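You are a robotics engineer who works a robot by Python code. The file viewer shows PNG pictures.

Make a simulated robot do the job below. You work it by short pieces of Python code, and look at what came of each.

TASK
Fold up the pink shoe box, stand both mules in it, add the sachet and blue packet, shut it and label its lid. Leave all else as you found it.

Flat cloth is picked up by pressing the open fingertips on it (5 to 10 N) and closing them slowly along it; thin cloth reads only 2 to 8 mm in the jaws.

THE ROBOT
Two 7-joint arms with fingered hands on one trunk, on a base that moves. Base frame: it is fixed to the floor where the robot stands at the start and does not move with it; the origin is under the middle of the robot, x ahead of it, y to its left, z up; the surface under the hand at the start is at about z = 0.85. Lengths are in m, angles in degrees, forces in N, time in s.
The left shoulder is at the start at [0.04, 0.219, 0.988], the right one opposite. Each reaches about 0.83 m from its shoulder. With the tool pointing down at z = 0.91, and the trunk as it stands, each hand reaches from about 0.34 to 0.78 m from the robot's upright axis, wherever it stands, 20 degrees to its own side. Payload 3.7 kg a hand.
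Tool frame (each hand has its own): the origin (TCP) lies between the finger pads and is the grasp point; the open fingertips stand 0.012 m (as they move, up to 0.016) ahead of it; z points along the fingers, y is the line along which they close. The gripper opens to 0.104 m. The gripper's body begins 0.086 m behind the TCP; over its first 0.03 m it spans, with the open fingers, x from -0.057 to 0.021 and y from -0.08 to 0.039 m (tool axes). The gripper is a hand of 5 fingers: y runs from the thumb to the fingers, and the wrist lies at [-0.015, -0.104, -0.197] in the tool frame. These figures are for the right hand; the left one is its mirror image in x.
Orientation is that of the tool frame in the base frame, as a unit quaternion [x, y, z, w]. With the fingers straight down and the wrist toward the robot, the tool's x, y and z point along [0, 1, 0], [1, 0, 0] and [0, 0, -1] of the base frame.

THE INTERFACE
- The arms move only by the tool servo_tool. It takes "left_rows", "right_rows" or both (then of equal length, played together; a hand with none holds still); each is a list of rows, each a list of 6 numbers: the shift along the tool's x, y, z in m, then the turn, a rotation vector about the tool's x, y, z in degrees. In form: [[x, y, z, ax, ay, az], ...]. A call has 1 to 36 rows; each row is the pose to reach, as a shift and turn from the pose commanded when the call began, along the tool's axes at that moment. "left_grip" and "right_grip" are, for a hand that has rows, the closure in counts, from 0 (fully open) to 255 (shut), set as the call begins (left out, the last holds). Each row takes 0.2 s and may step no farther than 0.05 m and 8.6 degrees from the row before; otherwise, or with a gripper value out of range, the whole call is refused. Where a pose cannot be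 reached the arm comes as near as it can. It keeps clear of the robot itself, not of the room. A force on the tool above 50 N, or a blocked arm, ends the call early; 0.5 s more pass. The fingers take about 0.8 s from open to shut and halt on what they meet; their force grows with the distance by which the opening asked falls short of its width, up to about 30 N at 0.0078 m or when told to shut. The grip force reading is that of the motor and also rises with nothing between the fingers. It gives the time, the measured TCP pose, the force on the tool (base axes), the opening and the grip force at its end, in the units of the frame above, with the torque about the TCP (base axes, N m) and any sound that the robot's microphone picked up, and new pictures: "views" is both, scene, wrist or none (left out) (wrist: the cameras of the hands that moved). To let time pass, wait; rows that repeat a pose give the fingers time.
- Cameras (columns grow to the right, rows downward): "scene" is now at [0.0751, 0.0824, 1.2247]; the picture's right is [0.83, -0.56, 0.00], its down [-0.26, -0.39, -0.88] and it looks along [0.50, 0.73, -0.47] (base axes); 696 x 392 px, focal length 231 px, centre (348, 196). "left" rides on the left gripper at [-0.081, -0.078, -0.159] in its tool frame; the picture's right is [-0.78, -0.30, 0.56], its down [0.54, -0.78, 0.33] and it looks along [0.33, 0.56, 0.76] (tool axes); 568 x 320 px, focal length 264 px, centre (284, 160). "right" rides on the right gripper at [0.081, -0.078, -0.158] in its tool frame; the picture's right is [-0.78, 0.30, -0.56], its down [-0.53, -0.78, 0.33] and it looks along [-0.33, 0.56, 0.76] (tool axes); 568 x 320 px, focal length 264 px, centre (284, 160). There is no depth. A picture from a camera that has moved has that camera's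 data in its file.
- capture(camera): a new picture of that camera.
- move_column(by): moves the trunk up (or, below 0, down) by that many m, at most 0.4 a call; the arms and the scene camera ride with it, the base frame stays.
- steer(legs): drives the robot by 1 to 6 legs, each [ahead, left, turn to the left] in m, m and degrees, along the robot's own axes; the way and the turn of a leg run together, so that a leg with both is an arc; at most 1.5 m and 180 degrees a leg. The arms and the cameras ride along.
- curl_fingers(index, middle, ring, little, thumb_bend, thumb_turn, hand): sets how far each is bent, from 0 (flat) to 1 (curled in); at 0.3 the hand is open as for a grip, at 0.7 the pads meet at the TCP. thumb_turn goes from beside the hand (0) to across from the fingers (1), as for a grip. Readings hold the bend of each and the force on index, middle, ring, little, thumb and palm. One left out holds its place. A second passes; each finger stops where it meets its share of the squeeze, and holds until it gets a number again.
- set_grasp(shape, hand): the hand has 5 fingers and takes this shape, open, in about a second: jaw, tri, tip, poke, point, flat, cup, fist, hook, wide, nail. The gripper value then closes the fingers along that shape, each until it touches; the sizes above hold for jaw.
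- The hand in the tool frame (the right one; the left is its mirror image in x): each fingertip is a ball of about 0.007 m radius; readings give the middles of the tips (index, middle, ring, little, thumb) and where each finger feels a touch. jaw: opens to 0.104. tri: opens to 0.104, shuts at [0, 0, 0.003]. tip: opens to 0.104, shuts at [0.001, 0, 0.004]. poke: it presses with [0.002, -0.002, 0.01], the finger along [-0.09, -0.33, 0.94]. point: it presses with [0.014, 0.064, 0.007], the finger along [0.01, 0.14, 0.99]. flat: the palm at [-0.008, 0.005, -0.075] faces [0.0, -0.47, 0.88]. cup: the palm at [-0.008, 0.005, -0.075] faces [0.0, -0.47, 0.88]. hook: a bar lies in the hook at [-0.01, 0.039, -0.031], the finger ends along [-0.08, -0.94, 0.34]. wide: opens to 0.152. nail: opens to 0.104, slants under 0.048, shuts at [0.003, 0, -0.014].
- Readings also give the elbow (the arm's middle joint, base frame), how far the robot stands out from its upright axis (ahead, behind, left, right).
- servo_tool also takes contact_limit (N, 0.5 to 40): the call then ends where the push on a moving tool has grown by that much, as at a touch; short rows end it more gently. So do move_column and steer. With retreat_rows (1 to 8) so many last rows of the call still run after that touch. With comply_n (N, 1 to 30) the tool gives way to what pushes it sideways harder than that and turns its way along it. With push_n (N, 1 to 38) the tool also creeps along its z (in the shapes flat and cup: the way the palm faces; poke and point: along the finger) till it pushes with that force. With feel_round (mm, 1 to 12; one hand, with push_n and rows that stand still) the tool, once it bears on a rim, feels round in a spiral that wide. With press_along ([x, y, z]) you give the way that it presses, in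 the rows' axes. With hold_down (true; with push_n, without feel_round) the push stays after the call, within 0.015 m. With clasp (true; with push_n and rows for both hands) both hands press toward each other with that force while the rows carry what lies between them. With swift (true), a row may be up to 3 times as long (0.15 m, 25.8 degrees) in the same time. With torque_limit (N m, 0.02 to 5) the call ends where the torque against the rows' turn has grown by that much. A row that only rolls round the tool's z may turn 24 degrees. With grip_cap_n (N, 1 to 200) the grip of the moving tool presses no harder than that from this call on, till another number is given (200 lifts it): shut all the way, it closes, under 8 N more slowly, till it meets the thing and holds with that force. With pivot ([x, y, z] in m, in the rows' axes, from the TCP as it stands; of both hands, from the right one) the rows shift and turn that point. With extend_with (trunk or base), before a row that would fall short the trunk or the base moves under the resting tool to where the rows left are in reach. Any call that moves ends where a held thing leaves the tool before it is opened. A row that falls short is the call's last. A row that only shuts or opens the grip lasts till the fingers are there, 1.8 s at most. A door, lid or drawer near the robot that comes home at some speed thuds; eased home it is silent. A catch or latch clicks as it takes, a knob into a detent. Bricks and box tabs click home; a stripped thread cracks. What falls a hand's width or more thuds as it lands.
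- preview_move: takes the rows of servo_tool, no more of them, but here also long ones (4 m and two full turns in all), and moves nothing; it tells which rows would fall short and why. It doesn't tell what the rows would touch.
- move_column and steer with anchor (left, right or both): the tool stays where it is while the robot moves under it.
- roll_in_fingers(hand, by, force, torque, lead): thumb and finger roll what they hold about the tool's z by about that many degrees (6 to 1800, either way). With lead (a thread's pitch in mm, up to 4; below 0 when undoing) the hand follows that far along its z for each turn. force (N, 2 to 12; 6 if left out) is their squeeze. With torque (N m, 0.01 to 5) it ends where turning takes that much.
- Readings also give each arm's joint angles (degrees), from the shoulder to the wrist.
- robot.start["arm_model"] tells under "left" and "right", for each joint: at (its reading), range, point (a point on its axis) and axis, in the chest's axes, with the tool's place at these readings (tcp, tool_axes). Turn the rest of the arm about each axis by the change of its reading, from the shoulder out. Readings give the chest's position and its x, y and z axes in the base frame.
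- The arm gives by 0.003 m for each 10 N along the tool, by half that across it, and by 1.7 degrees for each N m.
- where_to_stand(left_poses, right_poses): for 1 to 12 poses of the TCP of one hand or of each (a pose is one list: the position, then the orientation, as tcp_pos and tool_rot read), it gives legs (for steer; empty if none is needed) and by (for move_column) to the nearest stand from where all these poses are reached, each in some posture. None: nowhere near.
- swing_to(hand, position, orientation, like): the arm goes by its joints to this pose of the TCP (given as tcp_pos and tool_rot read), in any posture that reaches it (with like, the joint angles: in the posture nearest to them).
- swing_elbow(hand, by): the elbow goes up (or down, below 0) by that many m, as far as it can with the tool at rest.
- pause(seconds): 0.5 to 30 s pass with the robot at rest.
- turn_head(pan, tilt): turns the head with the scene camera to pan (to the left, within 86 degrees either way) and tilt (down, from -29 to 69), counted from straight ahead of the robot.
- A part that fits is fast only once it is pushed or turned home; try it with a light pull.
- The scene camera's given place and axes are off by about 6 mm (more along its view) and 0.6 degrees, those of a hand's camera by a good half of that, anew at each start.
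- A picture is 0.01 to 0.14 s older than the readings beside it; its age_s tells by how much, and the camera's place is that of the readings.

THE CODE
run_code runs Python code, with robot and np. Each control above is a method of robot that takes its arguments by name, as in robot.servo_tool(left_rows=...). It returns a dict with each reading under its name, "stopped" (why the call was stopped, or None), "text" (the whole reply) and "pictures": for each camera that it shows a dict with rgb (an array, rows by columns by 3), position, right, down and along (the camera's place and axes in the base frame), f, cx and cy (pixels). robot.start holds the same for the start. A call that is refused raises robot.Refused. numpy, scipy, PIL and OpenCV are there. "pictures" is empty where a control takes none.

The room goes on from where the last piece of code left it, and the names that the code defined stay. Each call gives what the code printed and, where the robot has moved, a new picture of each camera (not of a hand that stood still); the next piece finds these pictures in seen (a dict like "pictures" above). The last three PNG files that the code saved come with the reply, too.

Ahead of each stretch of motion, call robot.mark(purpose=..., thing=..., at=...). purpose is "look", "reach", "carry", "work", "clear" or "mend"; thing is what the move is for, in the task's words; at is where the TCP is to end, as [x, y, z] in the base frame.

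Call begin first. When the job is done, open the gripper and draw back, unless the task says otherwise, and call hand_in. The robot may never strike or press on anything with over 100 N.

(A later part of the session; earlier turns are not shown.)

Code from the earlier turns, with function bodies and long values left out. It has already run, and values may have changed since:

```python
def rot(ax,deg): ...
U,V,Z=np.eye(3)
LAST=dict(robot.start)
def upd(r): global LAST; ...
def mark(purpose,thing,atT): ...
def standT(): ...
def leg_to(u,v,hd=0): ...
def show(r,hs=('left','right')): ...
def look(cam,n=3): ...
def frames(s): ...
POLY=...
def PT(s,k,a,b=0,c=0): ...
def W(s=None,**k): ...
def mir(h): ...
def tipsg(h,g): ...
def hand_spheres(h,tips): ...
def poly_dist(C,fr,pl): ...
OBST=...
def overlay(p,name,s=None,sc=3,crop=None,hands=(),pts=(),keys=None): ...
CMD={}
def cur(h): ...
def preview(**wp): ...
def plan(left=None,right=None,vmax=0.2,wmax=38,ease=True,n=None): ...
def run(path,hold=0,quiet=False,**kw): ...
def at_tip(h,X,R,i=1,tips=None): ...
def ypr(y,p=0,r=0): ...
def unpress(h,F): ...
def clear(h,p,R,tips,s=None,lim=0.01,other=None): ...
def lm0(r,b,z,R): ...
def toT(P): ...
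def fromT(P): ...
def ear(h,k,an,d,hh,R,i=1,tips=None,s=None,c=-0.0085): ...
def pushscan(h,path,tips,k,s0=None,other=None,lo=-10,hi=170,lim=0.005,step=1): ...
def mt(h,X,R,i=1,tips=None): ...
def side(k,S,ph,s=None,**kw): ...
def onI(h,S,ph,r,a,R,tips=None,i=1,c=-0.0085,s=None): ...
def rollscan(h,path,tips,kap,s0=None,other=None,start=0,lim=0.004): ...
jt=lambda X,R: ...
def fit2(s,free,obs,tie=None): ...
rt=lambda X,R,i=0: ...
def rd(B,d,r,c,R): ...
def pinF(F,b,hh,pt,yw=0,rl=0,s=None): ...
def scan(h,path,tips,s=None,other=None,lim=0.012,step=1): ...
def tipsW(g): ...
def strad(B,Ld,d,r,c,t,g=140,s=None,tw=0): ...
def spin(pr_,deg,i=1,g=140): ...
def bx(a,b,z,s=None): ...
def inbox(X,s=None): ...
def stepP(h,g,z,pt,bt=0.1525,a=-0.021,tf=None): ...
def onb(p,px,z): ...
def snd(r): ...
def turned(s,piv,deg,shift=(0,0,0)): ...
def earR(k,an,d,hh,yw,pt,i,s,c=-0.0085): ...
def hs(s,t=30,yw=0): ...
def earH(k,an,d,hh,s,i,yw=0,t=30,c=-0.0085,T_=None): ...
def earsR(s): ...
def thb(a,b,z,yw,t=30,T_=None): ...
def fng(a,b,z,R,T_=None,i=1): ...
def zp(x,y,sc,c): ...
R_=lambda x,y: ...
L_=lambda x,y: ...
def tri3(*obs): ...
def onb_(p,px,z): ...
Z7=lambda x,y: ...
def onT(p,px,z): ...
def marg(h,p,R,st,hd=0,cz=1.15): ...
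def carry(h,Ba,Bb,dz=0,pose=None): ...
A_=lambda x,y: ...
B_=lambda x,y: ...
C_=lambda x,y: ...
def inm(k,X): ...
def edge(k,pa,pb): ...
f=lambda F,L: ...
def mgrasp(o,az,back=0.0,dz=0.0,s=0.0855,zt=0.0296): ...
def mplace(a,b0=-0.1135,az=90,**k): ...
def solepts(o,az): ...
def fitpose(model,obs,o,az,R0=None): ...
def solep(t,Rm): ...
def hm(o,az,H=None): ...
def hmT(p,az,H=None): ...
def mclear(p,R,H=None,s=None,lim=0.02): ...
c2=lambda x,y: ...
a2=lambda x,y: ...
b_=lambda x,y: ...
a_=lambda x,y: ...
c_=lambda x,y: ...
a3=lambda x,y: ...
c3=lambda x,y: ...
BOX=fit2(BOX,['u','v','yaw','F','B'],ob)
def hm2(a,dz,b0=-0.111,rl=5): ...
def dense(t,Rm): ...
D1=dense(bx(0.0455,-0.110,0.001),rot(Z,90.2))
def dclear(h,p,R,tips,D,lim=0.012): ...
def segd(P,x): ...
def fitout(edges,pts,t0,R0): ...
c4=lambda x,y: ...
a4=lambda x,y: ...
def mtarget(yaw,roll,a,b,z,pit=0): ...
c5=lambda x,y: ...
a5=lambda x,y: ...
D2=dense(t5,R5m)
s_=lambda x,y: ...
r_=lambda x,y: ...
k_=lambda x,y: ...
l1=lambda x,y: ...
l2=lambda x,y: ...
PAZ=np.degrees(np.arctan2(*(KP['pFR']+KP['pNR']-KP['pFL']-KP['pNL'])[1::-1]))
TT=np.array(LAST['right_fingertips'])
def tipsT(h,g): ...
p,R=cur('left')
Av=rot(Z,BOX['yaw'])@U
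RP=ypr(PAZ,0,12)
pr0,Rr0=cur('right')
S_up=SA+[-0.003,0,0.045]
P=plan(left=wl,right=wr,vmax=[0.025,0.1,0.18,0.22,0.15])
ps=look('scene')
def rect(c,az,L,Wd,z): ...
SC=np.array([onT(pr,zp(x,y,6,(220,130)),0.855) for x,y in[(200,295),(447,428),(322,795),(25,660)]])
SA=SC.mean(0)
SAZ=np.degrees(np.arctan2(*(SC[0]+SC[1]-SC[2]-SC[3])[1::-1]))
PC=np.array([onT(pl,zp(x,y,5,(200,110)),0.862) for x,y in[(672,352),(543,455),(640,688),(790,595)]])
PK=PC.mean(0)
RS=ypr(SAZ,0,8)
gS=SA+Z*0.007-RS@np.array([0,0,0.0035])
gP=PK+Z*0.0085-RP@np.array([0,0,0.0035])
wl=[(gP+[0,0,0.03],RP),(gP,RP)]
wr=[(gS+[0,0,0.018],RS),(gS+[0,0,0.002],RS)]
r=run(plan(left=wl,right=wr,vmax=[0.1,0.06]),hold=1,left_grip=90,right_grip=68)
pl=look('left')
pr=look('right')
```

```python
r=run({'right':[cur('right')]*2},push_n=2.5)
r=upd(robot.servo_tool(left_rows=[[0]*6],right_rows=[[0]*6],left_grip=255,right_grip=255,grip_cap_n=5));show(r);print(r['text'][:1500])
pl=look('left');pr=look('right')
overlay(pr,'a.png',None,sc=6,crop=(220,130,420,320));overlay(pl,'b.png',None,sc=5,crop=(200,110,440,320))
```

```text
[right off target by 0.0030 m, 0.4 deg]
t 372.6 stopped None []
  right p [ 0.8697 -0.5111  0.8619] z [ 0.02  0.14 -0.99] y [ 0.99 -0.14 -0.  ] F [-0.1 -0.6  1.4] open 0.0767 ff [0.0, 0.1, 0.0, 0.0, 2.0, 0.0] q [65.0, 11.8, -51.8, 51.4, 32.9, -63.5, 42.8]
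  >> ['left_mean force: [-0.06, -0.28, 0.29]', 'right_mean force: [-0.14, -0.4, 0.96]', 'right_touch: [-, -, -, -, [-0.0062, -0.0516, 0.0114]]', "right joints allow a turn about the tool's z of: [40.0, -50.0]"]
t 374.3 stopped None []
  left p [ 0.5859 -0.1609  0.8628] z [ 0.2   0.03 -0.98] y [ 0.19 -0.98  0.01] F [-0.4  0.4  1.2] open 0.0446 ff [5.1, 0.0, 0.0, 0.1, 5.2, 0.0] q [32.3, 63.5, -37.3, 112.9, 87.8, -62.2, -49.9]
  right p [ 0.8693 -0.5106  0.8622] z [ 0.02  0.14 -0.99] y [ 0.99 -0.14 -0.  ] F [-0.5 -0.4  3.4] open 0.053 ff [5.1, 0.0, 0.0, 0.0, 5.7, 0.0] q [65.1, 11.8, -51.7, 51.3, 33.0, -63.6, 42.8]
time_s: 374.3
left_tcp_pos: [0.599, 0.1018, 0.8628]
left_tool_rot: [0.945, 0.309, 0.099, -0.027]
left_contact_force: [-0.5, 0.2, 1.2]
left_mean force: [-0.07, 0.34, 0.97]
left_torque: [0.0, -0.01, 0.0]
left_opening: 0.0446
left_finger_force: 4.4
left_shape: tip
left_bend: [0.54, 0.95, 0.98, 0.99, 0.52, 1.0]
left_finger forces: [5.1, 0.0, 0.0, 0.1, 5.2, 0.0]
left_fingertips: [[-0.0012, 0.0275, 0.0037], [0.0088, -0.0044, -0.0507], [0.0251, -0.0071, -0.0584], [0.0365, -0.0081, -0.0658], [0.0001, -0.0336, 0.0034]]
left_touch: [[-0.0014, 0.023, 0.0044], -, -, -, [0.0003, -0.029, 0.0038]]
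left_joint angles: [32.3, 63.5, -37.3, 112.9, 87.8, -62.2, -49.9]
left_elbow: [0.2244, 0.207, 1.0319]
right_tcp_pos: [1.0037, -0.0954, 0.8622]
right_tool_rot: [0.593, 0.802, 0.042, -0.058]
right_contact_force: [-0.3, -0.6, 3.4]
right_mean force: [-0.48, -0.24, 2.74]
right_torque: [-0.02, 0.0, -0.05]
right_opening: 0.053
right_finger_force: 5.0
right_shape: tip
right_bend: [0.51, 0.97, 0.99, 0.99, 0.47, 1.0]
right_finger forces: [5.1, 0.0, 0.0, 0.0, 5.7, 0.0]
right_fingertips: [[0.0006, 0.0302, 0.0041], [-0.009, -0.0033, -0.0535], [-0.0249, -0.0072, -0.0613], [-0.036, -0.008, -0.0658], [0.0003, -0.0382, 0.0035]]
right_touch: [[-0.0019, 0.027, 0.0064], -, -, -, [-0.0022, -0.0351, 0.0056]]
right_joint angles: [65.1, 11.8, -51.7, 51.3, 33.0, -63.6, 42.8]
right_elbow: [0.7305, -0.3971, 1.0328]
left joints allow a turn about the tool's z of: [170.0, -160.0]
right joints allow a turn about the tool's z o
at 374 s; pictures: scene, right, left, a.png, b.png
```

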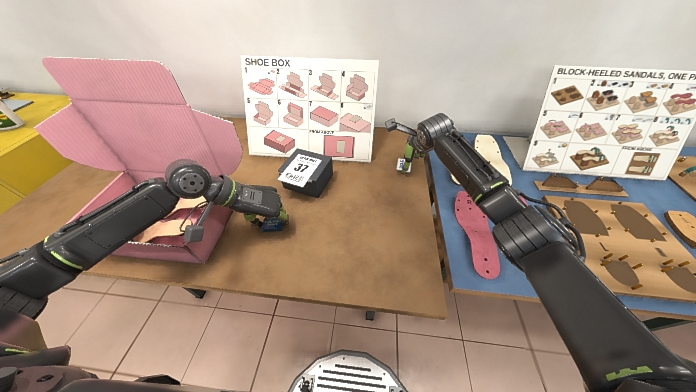

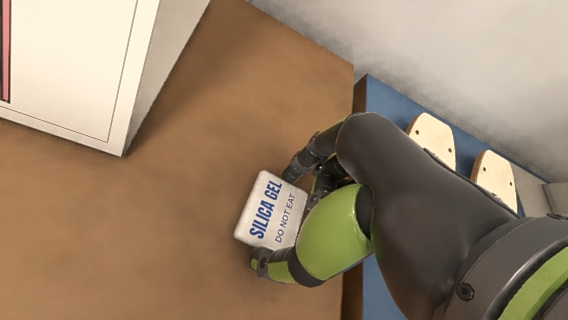

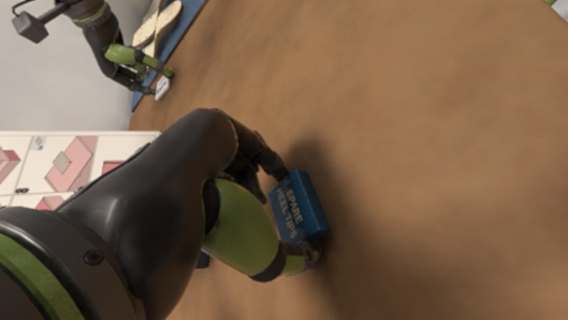

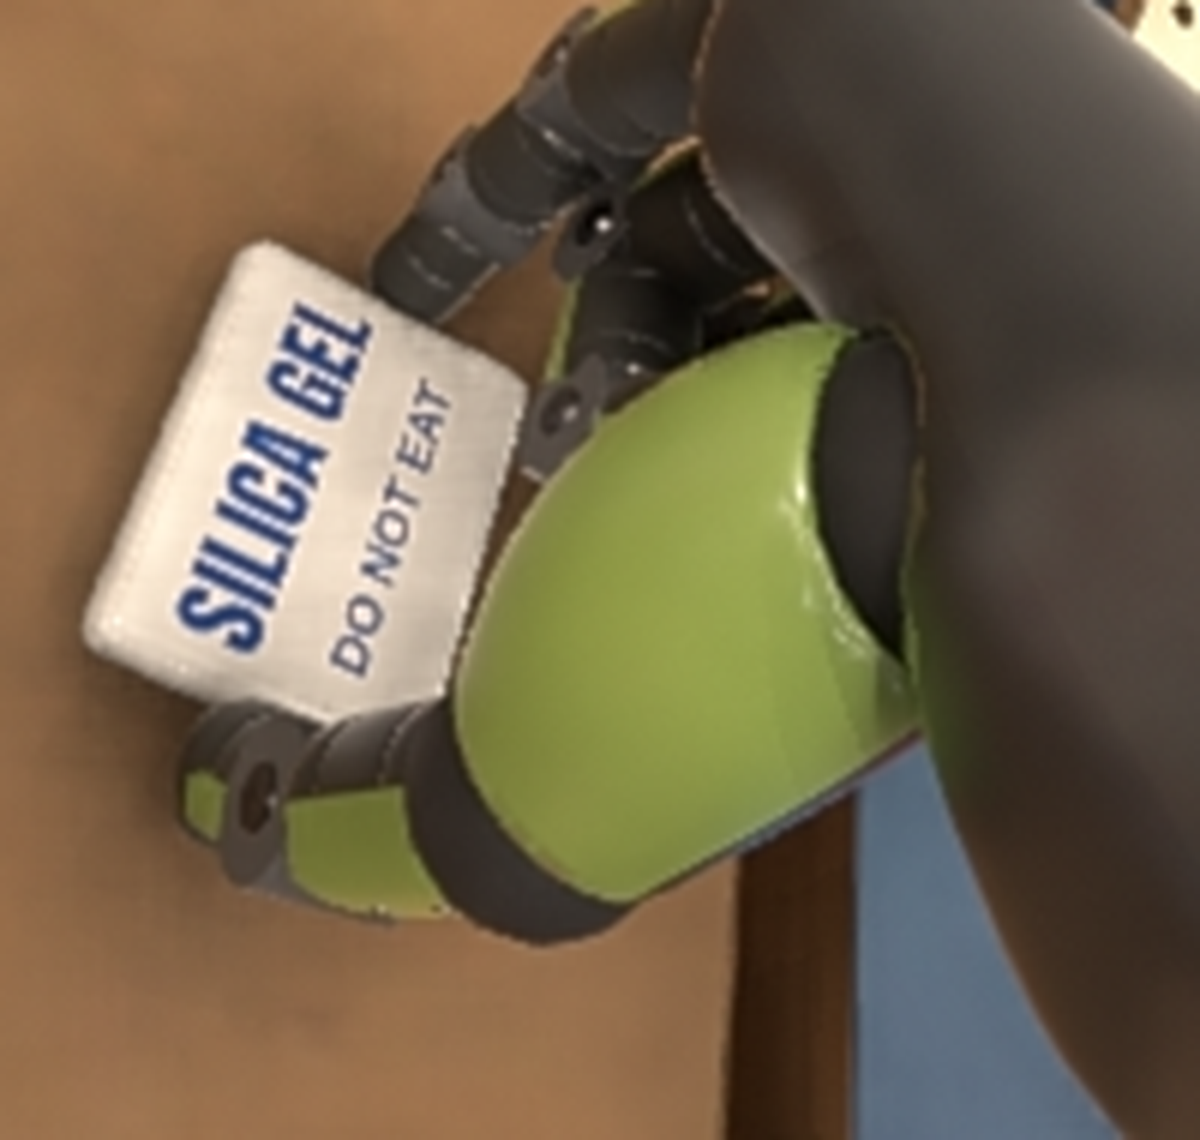

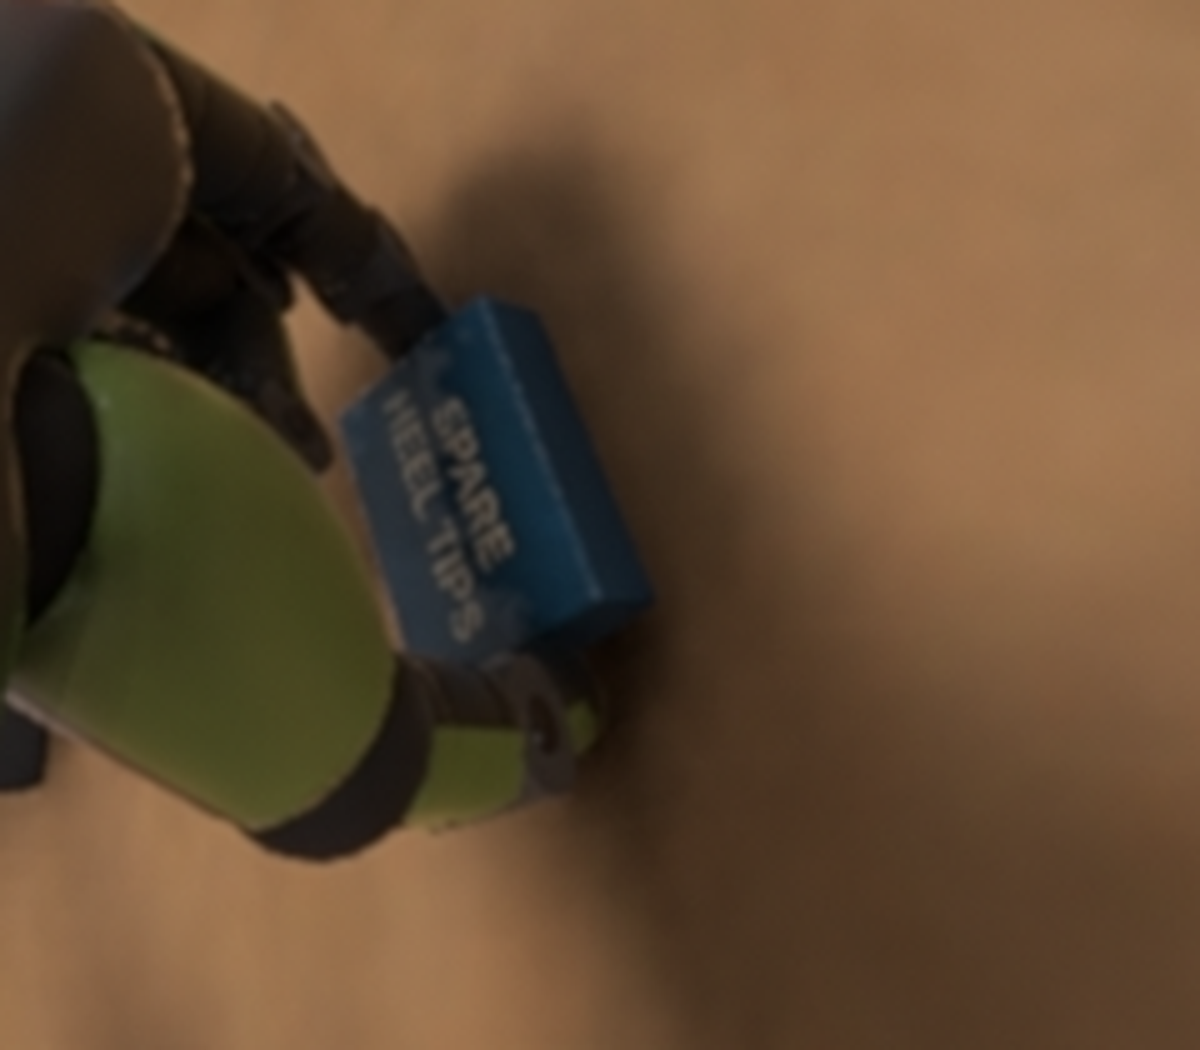

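```python
CMD.clear();unpress('right',3)
pL,RL=cur('left');pR,RR=cur('right')
mark('carry','sachet and blue packet',bx(0.004,-0.05,0.03))
r=run(plan(left=[(pL+Z*0.008,RL),(pL+Z*0.035,RL)],right=[(pR+Z*0.008,RR),(pR+Z*0.035,RR)],vmax=[0.03,0.08]),left_grip=255,right_grip=255,grip_cap_n=5);snd(r)
pl=look('left');pr=look('right')
overlay(pr,'a.png',None,sc=6,crop=(220,130,420,320));overlay(pl,'b.png',None,sc=5,crop=(200,110,440,320))
```

```text
t 376.3 stopped None []
  left p [ 0.5867 -0.1615  0.8976] z [ 0.2   0.03 -0.98] y [ 0.19 -0.98  0.01] F [ 0.7 -0.4 -0.1] open 0.0443 ff [5.2, 0.1, 0.0, 0.0, 5.2, 0.0] q [36.0, 64.4, -35.5, 114.9, 90.1, -66.2, -47.0]
  right p [ 0.8685 -0.5115  0.8954] z [ 0.02  0.14 -0.99] y [ 0.99 -0.14 -0.  ] F [-0.1  0.2 -0.2] open 0.0504 ff [4.8, 0.0, 0.0, 0.2, 4.8, 0.1] q [67.4, 12.5, -50.7, 54.1, 33.7, -68.1, 42.7]
  >> ['left_touch: [[-0.0008, 0.0219, 0.0038], -, -, -, [-0.0004, -0.0288, 0.0023]]', 'right_touch: [[-0.0002, 0.0259, 0.0048], -, -, -, [0.0003, -0.0294, 0.0031]]', "left joints allow a turn about the tool's z of: [170.0, -110.0]", "right joints allow a turn about the tool's z of: [40.0, -50.0]"]
SOUND: []
at 376 s; pictures: scene, right, left, a.png, b.png
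```

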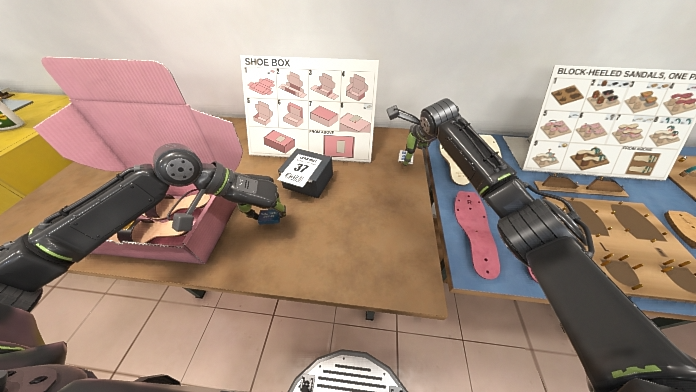

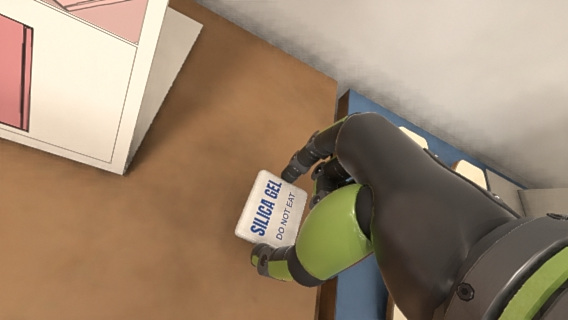

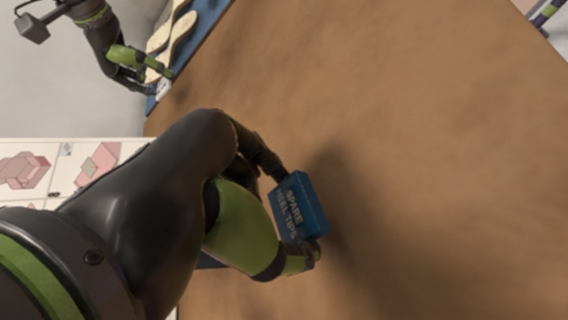

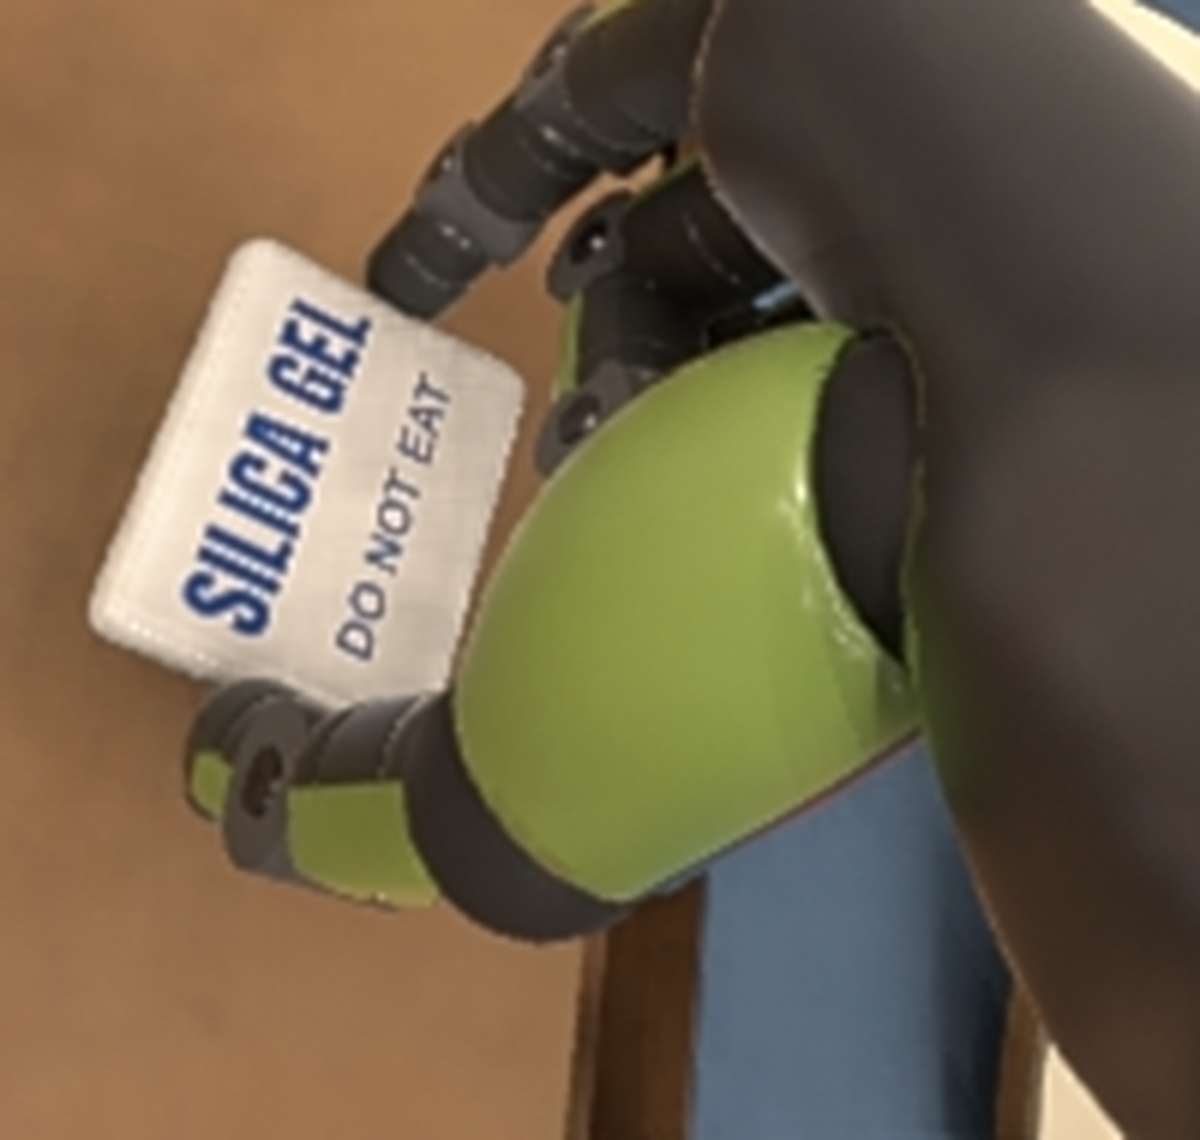

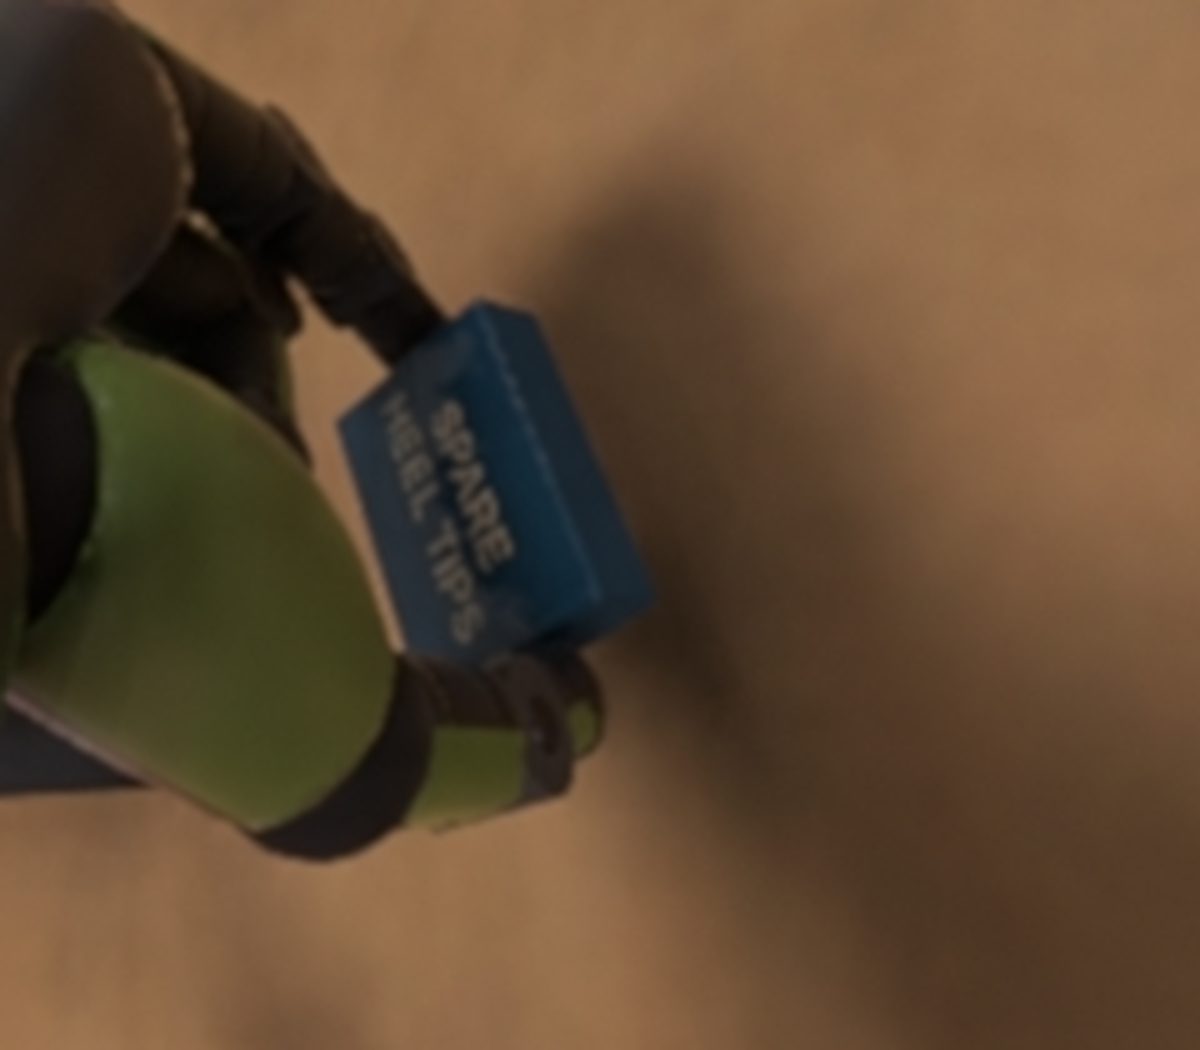

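```python
def LS(th,DL=None,DR=None,Tuck=None,s=None):
    s=s or BOX;d=dict(Lid=180-s['B']-th)
    for k,x in(('DL',DL),('DR',DR),('Tuck',Tuck)):
        if x is not None:d[k]=x
    return W(s,**d)
def Ratt(h,thh,al,psi=0,s=None):
    sg=1 if h=='left' else -1
    return rot(Z,(s or BOX)['yaw'])@rot(V,thh)@ypr(-90*sg-sg*psi,al)
def onflap(h,s,R,tips,d,e,i=4):
    return at_tip(h,PT(s,'D'+h[0].upper(),d,e,-0.0085),R,i,tips)
def inpan(s,k,X):
    o,e,t,n=frames(s)[k];X=np.array(X)-o;return np.array([X@e,X@t,X@n])
def stradB(h,th,ph,thh,al,g,e,back=0.0,s0=None):
    s=LS(th,ph,ph,s=s0);R=Ratt(h,thh,al,s=s0);T_=tipsg(h,g)
    f=lambda d:max(inpan(s,'Lid',onflap(h,s,R,T_,d,e)[0]+R@T_[i])[2] for i in(0,1,2))
    n0,n1=f(0.03),f(0.07);d=0.03+0.04*(-0.0085-back-n0)/(n1-n0);p,R=onflap(h,s,R,T_,d,e)
    return p,R,d,[inpan(s,'Lid',p+R@T_[i]).round(3) for i in(0,1,2)]
print(Ratt('right',90,60).round(2))
poses={}
for h in('left','right'):
    for th,thh in((92,75),(65,62),(40,45)):
        p,R,d,f=stradB(h,th,96,thh,60,100,0.13);poses[h[0]+'B%d'%th]=(h,p,R)
        if h=='right':print(th,p.round(3),round(d,3),f)
def stradD(h,th,tau,yw,pt,g,r,b):
    s=LS(th,90,90,tau);R=ypr(yw+BOX['yaw'],pt);T_=tipsg(h,g);p,R=at_tip(h,PT(s,'Tuck',r,b,-0.0085),R,4,T_)
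    return p,R,[inpan(s,'Lid',p+R@T_[i]).round(3) for i in(0,1,2)]
for th,tau,pt in((36,60,10),(33,104,14),(18,104,26)):
    p,R,f=stradD('right',th,tau,35,pt,95,0.045,-0.02);poses['rD%d'%th]=('right',p,R);print(th,p.round(3),f)
s_=LS(93,Tuck=0);poses['rT0']=('right',PT(s_,'Tuck',0.062,-0.06),ypr(15,30));s_=LS(93,Tuck=92);poses['rT1']=('right',PT(s_,'Tuck',0.062,-0.06),ypr(15,80))
poses['lH']=('left',bx(-0.05,0.139,0.06),ypr(-90));poses['lP']=('left',bx(0.004,-0.06,0.03),ypr(-90,0,12));poses['rS']=('right',bx(0.004,-0.05,0.04),ypr(90,0,-25))
poses['rA']=('right',bx(0.07,-0.19,0.18),Ratt('right',80,85));poses['lK']=('left',bx(0.07,0.14,0.06),Ratt('left',55,60))
poses['rLp']=('right',np.array([0.688,-0.2,0.9235]),ypr(25,58));poses['rLq']=('right',bx(-0.045,-0.008,0.13),ypr(41,45))
for su in(0.04,0.07,0.10):
    print(su,{k:marg(h,p,R,(su,0.11)) for k,(h,p,R) in poses.items()})
```

```text
[[-0.    0.85 -0.52]
 [ 0.    0.52  0.85]
 [ 1.    0.   -0.  ]]
92 [ 0.647 -0.005  1.081] 0.053 [array([ 0.155, -0.094, -0.008]), array([ 0.139, -0.094, -0.013]), array([ 0.124, -0.097, -0.021])]
65 [ 0.585 -0.006  1.05 ] 0.058 [array([ 0.14 , -0.094, -0.009]), array([ 0.123, -0.093, -0.009]), array([ 0.106, -0.096, -0.013])]
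40 [ 0.551 -0.006  1.005] 0.057 [array([ 0.13 , -0.094, -0.01 ]), array([ 0.113, -0.094, -0.009]), array([ 0.096, -0.096, -0.01 ])]
36 [0.496 0.111 1.049] [array([ 0.175,  0.03 , -0.012]), array([ 0.166,  0.016, -0.017]), array([ 0.161,  0.003, -0.026])]
33 [0.512 0.111 1.015] [array([ 0.144,  0.03 , -0.003]), array([ 0.135,  0.016, -0.008]), array([ 0.129,  0.002, -0.016])]
18 [0.499 0.109 0.974] [array([ 0.142,  0.027, -0.004]), array([ 0.132,  0.013, -0.007]), array([ 0.125, -0.001, -0.013])]
0.04 {'lB92': 34, 'lB65': 37, 'lB40': 38, 'rB92': 27, 'rB65': 35, 'rB40': 35, 'rD36': 26, 'rD33': 25, 'rD18': 16, 'rT0': 53, 'rT1': 27, 'lH': 49, 'lP': 41, 'rS': 45, 'rA': 49, 'lK': -1, 'rLp': 52, 'rLq': 17}
0.07 {'lB92': 36, 'lB65': 40, 'lB40': 40, 'rB92': 35, 'rB65': 37, 'rB40': 37, 'rD36': 20, 'rD33': 19, 'rD18': 10, 'rT0': 45, 'rT1': 21, 'lH': 42, 'lP': 43, 'rS': 37, 'rA': 50, 'lK': 26, 'rLp': 53, 'rLq': 11}
0.1 {'lB92': 38, 'lB65': 41, 'lB40': 41, 'rB92': 37, 'rB65': 39, 'rB40': 39, 'rD36': 14, 'rD33': 13, 'rD18': 4, 'rT0': 38, 'rT1': 15, 'lH': 34, 'lP': 45, 'rS': 30, 'rA': 51, 'lK': 31, 'rLp': 53, 'rLq': 5}
at 376 s; pictures: none, as the robot has not moved
```

```python
su,sv=standT()[0]
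pL,RL=cur('left');pR,RR=cur('right')
wl=[(pL+[-0.01,-0.005,0.06],RL),(np.array([su+0.40,sv+0.20,1.0]),ypr(-90,0,12))]
wr=[(pR+[-0.07,-0.01,0.07],ypr(15,0,5)),(np.array([su+0.43,sv-0.19,1.0]),ypr(85,0,-8))]
pv=preview(left=wl,right=wr)
if 'every row is in reach' in pv['text']:
    r=run(plan(left=wl,right=wr,vmax=[0.16,0.2]),left_grip=255,right_grip=255,grip_cap_n=5);snd(r)
    if not r['stopped'] and LAST['right_opening']>0.04:
        r=upd(robot.steer(legs=[leg_to(0.055,0.105,0.5)]));CMD.clear();show(r);print(standT())
        r=upd(robot.turn_head(pan=0,tilt=42))
        S24=look('scene',8);overlay(S24,'a.png',BOX,sc=4,crop=(180,50,540,300))
```

```text
every row is in reach
left fingertips at the last pose, as now bent (base frame): [[0.609, 0.027, 0.995], [0.593, 0.053, 1.057], [0.605, 0.061, 1.066], [0.614, 0.066, 1.075], [0.583, 0.083, 0.997]]
right fingertips at the last pose, as now bent (base frame): [[0.778, -0.26, 0.995], [0.79, -0.291, 1.057], [0.805, -0.288, 1.066], [0.816, -0.285, 1.073], [0.801, -0.323, 0.997]]
t 379.6 stopped None []
  left p [ 0.5619 -0.2053  1.0001] z [ 0.21  0.01 -0.98] y [ 0.   -1.   -0.01] F [-0.5 -0.3 -0.1] open 0.0443 ff [5.1, 0.0, 0.1, 0.0, 5.0, 0.0] q [53.3, 57.6, -34.2, 118.7, 98.6, -83.7, -41.2]
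  right p [ 0.5927 -0.5952  0.9989] z [ 0.14 -0.02 -0.99] y [ 0.09  1.   -0.  ] F [ 0.1  0.9 -0.3] open 0.0505 ff [4.8, 0.0, 0.0, 0.0, 4.9, 0.0] q [55.0, 53.1, -34.3, 112.0, 95.7, -87.0, -37.3]
  >> ['left_touch: [[-0.0002, 0.0217, 0.0039], -, -, -, [0.0013, -0.0275, 0.0027]]', 'right_touch: [[0.0006, 0.026, 0.0042], -, -, -, [0.0001, -0.0294, 0.0028]]', "left joints allow a turn about the tool's z of: [160.0, -70.0]", "right joints allow a turn about the tool's z of: [180.0, -160.0]"]
SOUND: []
t 383.2 stopped None []
  left p [0.4596 0.299  0.9997] z [ 0.2   0.   -0.98] y [-0.01 -1.   -0.01] F [ 0.7  0.1 -0.1] open 0.0444 ff [5.1, 0.1, 0.0, 0.0, 5.1, 0.0] q [53.2, 57.6, -34.2, 118.7, 98.6, -83.7, -41.2]
  right p [ 0.4854 -0.091   1.0011] z [ 0.14 -0.01 -0.99] y [ 0.1  1.  -0. ] F [-0.1 -0.  -1.2] open 0.0509 ff [4.3, 0.0, 0.0, 0.0, 4.3, 0.0] q [55.0, 53.1, -34.2, 111.8, 95.9, -87.0, -37.2]
(array([0.0534, 0.1046]), -0.3000000000000007)
at 384 s; pictures: scene, right, left, a.png
```

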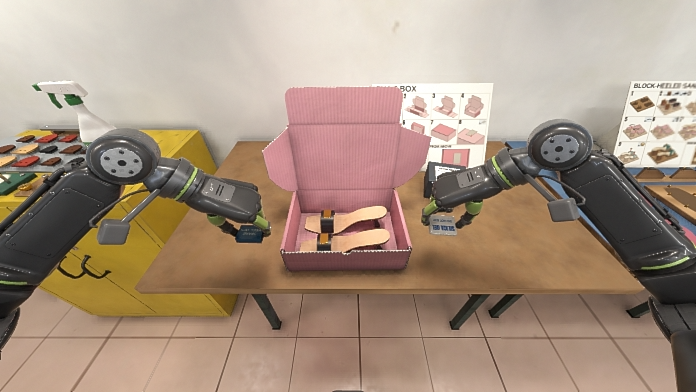

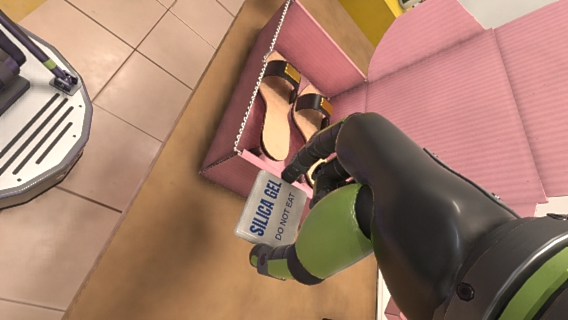

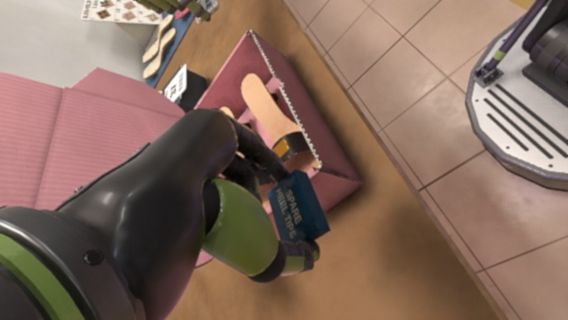

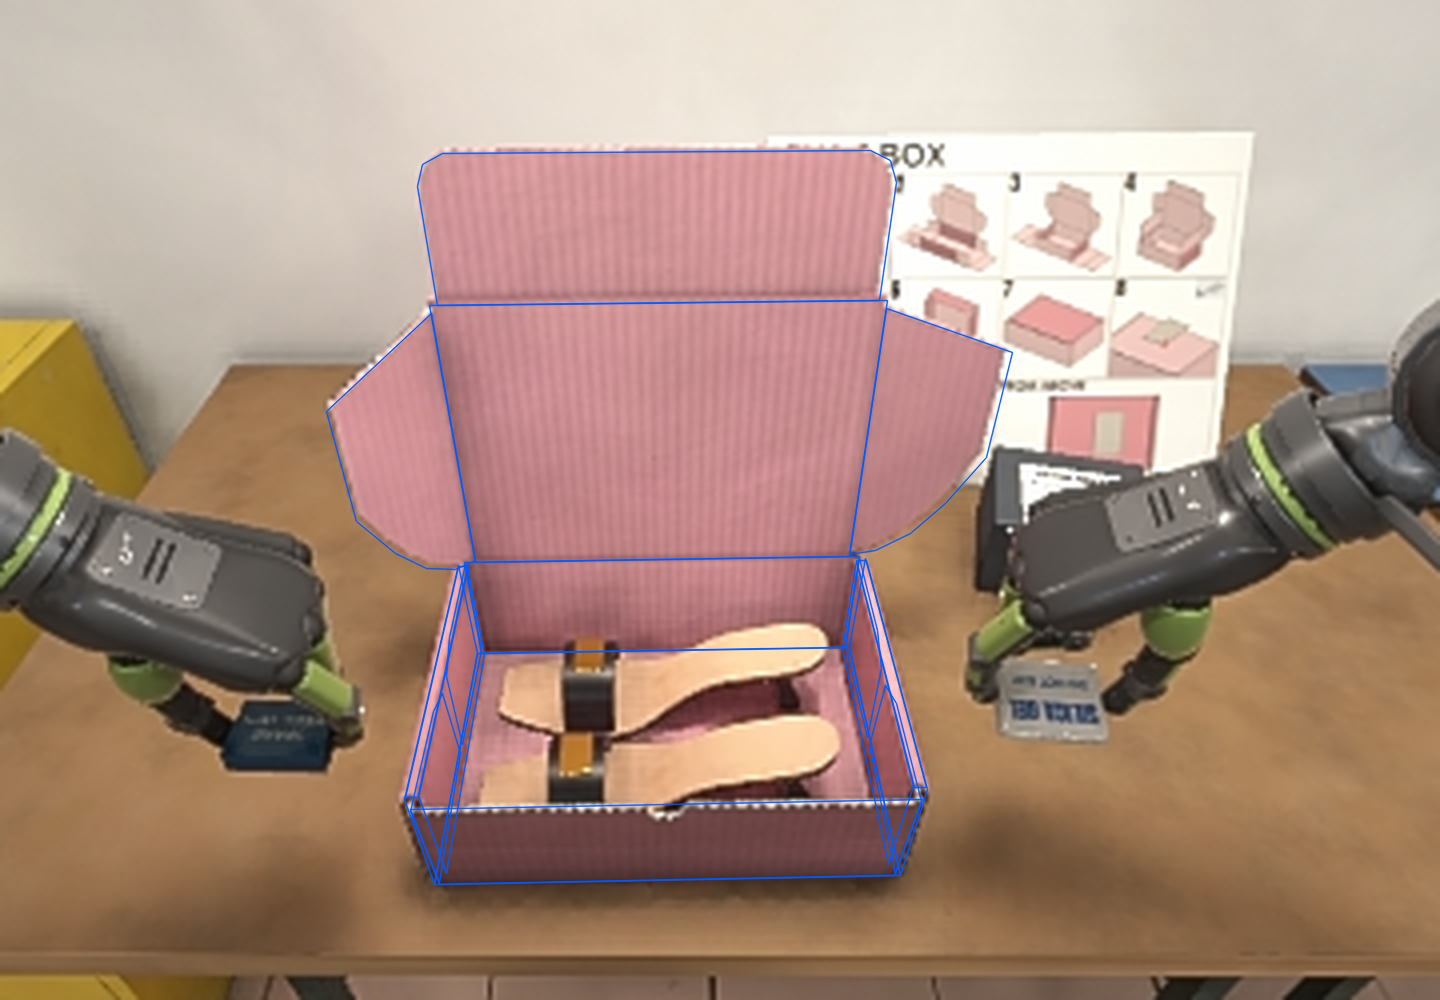

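```python
overlay(S24,'a.png',None,sc=10,crop=(290,195,410,265),pts=solep(bx(0.0455,-0.110,0.001),rot(Z,90.2))+solep(bx(-0.0367,-0.1083,0.001),rot(Z,91.6)))
D1=dense(bx(0.0455,-0.110,0.001),rot(Z,90.2));D2=dense(bx(-0.0367,-0.1083,0.001),rot(Z,91.6));DD=np.vstack([D1,D2])
def tipsph(h,p,R,tips):
    S,N=hand_spheres(h,tips);keep=[i for i,n in enumerate(N) if not n.startswith(('mid','ring','lit'))];S=S[keep];N=[N[i] for i in keep]
    ex=[]
    for x,dz in((-0.01,0),(-0.027,-0.004),(-0.042,-0.018)):
        for y,z,r_3 in((0.021,-0.055,0.011),(0.02,-0.035,0.0095),(0.008,-0.035,0.009),(-0.004,-0.037,0.008)): ex.append([x*mir(h)[0],y,z+dz,r_3]);N.append('curl')
    S=np.vstack([S,ex]);return np.c_[S[:,:3]@R.T+p,S[:,3]],N
def itemclear(h,p,R,tips,item,lim=0.006):
    S,N=tipsph(h,p,R,tips);d=np.linalg.norm(S[:,None,:3]-DD[None],axis=-1).min(1)-S[:,3]-0.002;o={}
    Fm=frames(BOX)
    for k in('IR','TR','base'): 
        dd=poly_dist(S[:,:3],Fm[k],POLY[k])-S[:,3]-0.0015
        if dd.min()<lim:o[N[dd.argmin()]+'>'+k]=round(dd.min()*1000)
    for n,x in zip(N,d):
        if x<lim:o[n]=min(o.get(n,99),round(x*1000))
    X=item@R.T+p;o['item']=round((np.linalg.norm(X[:,None]-DD[None],axis=-1).min()-0.002)*1000);o['low']=round(inbox(X[X[:,2].argmin()])[2]*1000)
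    return o
def itempts(R0,az,L,Wd,T_,c): 
    g=np.array([[x*L/2,y*Wd/2,z*T_/2] for x in np.linspace(-1,1,7) for y in np.linspace(-1,1,9) for z in(-1,1)]);return (g@rot(Z,az).T)@R0+np.array(c)
ITS=itempts(RS,SAZ,0.058,0.045,0.007,(0,-0.002,0.007));ITP=itempts(RP,PAZ,0.049,0.035,0.012,(0,-0.003,0.006))
for rl in(-20,-30,-40):
    for z in(0.07,0.055,0.045,0.035,0.025):
        R=ypr(90+BOX['yaw'],0,rl);p=bx(0.0045,-0.052,0.045)+R[:,2]*(0.045-z)/abs(R[2,2])*0.6-Z*(0.045-z)*0.4-R@[0,0,0.004]
        print('S',rl,z,inbox(p).round(3),itemclear('right',p,R,tipsT('right',105),ITS))
for rl in(12,20,28):
    for z in(0.055,0.045,0.035,0.025,0.018):
        R=ypr(-90+BOX['yaw'],0,rl);p=bx(0.005,-0.066,0.045)+R[:,2]*(0.045-z)/abs(R[2,2])*0.6-Z*(0.045-z)*0.4-R@[0,0,0.004]
        print('P',rl,z,inbox(p).round(3),itemclear('left',p,R,tipsT('left',122),ITP))
```

```text
S -20 0.07 [-0.002 -0.052  0.074] {'item': 1, 'low': 54}
S -20 0.055 [ 0.001 -0.052  0.059] {'item': 0, 'low': 39}
S -20 0.045 [ 0.003 -0.052  0.049] {'item': 0, 'low': 29}
S -20 0.035 [ 0.005 -0.052  0.039] {'item': 0, 'low': 19}
S -20 0.025 [ 0.007 -0.052  0.029] {'thumb': 5, 'item': 0, 'low': 9}
S -30 0.07 [-0.006 -0.052  0.073] {'item': 0, 'low': 51}
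S -30 0.055 [-0.001 -0.052  0.058] {'item': 0, 'low': 36}
S -30 0.045 [ 0.003 -0.052  0.048] {'thumb': 5, 'thumb_tip': 5, 'item': 0, 'low': 26}
S -30 0.035 [ 0.006 -0.052  0.038] {'thumb': 3, 'item': -1, 'low': 16}
S -30 0.025 [ 0.009 -0.052  0.028] {'thumb': 1, 'item': 0, 'low': 6}
S -40 0.07 [-0.011 -0.052  0.073] {'item': -1, 'low': 49}
S -40 0.055 [-0.003 -0.052  0.058] {'thumb_tip': 3, 'item': 1, 'low': 34}
S -40 0.045 [ 0.002 -0.052  0.048] {'thumb': 1, 'thumb_tip': 3, 'item': 2, 'low': 24}
S -40 0.035 [ 0.007 -0.052  0.038] {'thumb': -1, 'item': -1, 'low': 14}
S -40 0.025 [ 0.012 -0.052  0.028] {'idx_tip': 3, 'thumb': -3, 'item': 0, 'low': 4}
P 12 0.055 [ 0.003 -0.066  0.059] {'item': 0, 'low': 47}
P 12 0.045 [ 0.004 -0.066  0.049] {'item': 0, 'low': 37}
P 12 0.035 [ 0.005 -0.066  0.039] {'item': 2, 'low': 27}
P 12 0.025 [ 0.007 -0.066  0.029] {'item': 10, 'low': 17}
P 12 0.018 [ 0.008 -0.066  0.022] {'curl': 0, 'item': 17, 'low': 10}
P 20 0.055 [ 0.001 -0.066  0.059] {'item': 0, 'low': 45}
P 20 0.045 [ 0.004 -0.066  0.049] {'item': 0, 'low': 35}
P 20 0.035 [ 0.006 -0.066  0.039] {'item': 0, 'low': 25}
P 20 0.025 [ 0.008 -0.066  0.029] {'item': 8, 'low': 15}
P 20 0.018 [ 0.01  -0.066  0.022] {'idx': 5, 'curl': 2, 'item': 15, 'low': 8}
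P 28 0.055 [-0.    -0.066  0.059] {'item': -1, 'low': 43}
P 28 0.045 [ 0.003 -0.066  0.049] {'item': -1, 'low': 33}
P 28 0.035 [ 0.006 -0.066  0.039] {'item': 0, 'low': 23}
P 28 0.025 [ 0.01  -0.066  0.029] {'idx': 4, 'item': 6, 'low': 13}
P 28 0.018 [ 0.012 -0.066  0.022] {'idx': 1, 'curl': 5, 'item': 13, 'low': 6}
at 384 s; pictures: a.png
```

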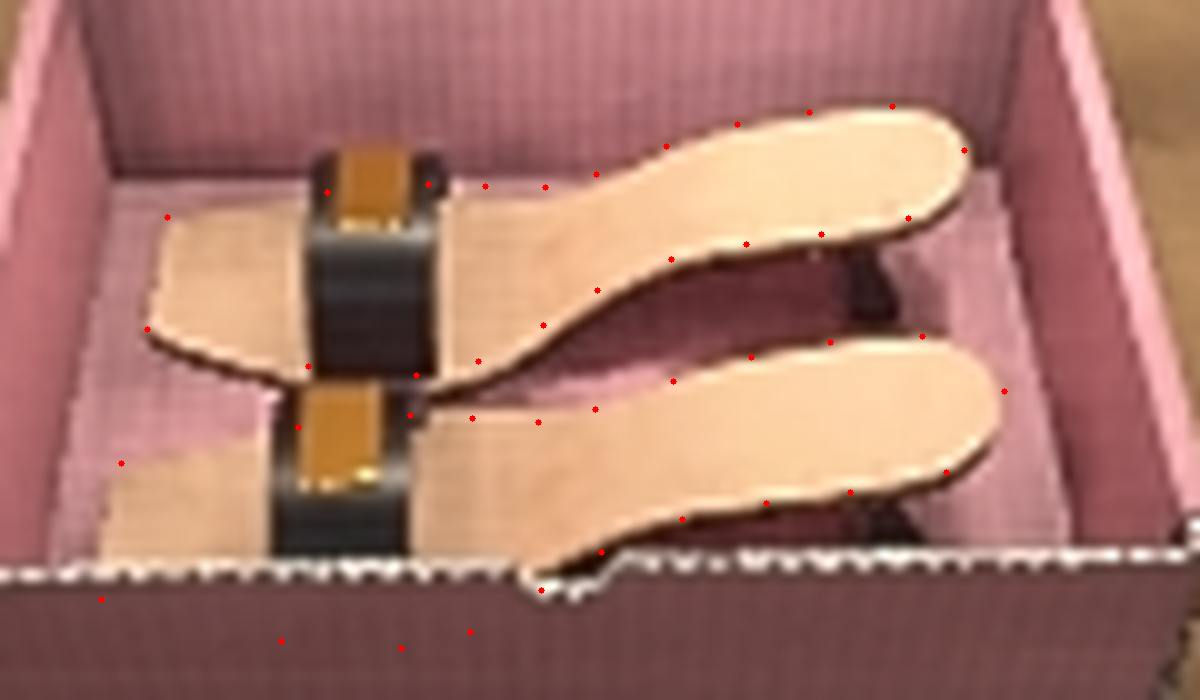

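```python
RSp=ypr(90+BOX['yaw'],0,-38);off=RSp@np.array([0,0,0.006])
pS=bx(0.0055,-0.050,0.037)-off
w=[(bx(-0.012,-0.085,0.125)-off,ypr(90,0,-28)),(bx(0.0035,-0.051,0.075)-off,RSp),(pS,RSp)]
pv=preview(right=w);P=plan(right=w,vmax=[0.17,0.12,0.05])
for p,R in P['right']:print(inbox(p).round(3),itemclear('right',p,R,tipsT('right',125),ITS,0.008),clear('right',p,R,tipsT('right',125),BOX,0.012))
```

```text
every row is in reach
right fingertips at the last pose, as now bent (base frame): [[0.472, 0.322, 0.89], [0.459, 0.278, 0.944], [0.468, 0.28, 0.959], [0.474, 0.282, 0.97], [0.501, 0.261, 0.891]]
[-0.066 -0.18   0.148] {'item': 93, 'low': 131} {}
[-0.048 -0.147  0.145] {'item': 71, 'low': 126} {}
[-0.033 -0.119  0.14 ] {'item': 61, 'low': 120} {}
[-0.021 -0.096  0.134] {'item': 53, 'low': 112} {}
[-0.013 -0.078  0.125] {'item': 43, 'low': 103} {}
[-0.005 -0.062  0.106] {'item': 25, 'low': 83} {}
[-0.001 -0.052  0.085] {'item': 7, 'low': 61} {}
[ 0.    -0.051  0.072] {'item': 0, 'low': 48} {}
[ 0.001 -0.05   0.061] {'thumb_tip': 7, 'item': 1, 'low': 37} {}
[ 0.002 -0.05   0.051] {'thumb': 3, 'thumb_tip': 2, 'item': 3, 'low': 27} {}
[ 0.002 -0.05   0.044] {'thumb': -3, 'thumb_tip': 2, 'item': 0, 'low': 20} {}
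[ 0.002 -0.05   0.042] {'thumb': -4, 'thumb_tip': 3, 'item': 0, 'low': 18} {}
at 384 s; pictures: scene
```

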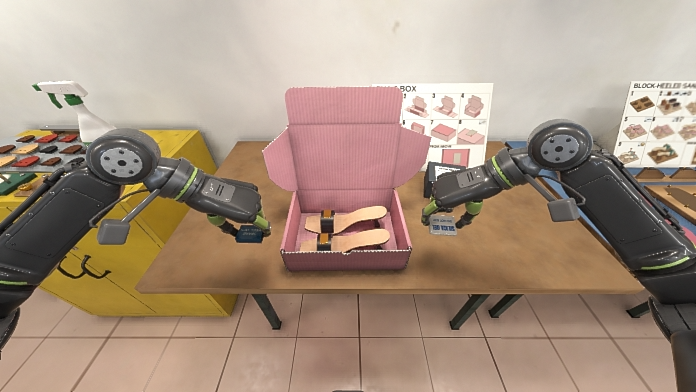

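```python
RSp=ypr(90+BOX['yaw'],0,-34);off=RSp@np.array([0,0,0.006])
pS=bx(0.0062,-0.050,0.043)-off
print(itemclear('right',pS,RSp,tipsT('right',100),ITS,0.008))
w=[(bx(-0.012,-0.085,0.125)-off,ypr(90,0,-26)),(bx(0.005,-0.051,0.08)-off,RSp),(pS,RSp)]
mark('carry','sachet',pS)
r=run(plan(right=w,vmax=[0.16,0.12,0.05]),right_grip=255,grip_cap_n=5);snd(r)
pr=look('right');ps=look('scene');pl=look('left')
overlay(pr,'a.png',None,sc=4,crop=(150,80,450,320));overlay(ps,'b.png',None,sc=8,crop=(290,170,440,270))
```

```text
{'thumb': 3, 'thumb_tip': 4, 'item': 0, 'low': 25}
t 387.2 stopped None []
  right p [0.5638 0.0617 0.8994] z [ 0.56  0.01 -0.83] y [-0.02  1.   -0.  ] F [ 0.  -0.2 -0.3] open 0.0473 ff [3.9, 0.0, 0.0, 0.1, 4.0, 0.1] q [47.9, 33.2, -51.4, 110.2, 56.1, -62.8, -43.3]
  >> ['left_touch: [[0.0, 0.022, 0.0037], -, -, -, [-0.0002, -0.0282, 0.0034]]', 'right_touch: [[0.0005, 0.028, 0.0034], -, -, -, [0.0001, -0.0292, 0.0032]]', "right joints allow a turn about the tool's z of: [100.0, -210.0]"]
SOUND: []
at 387 s; pictures: scene, right, a.png, b.png
```

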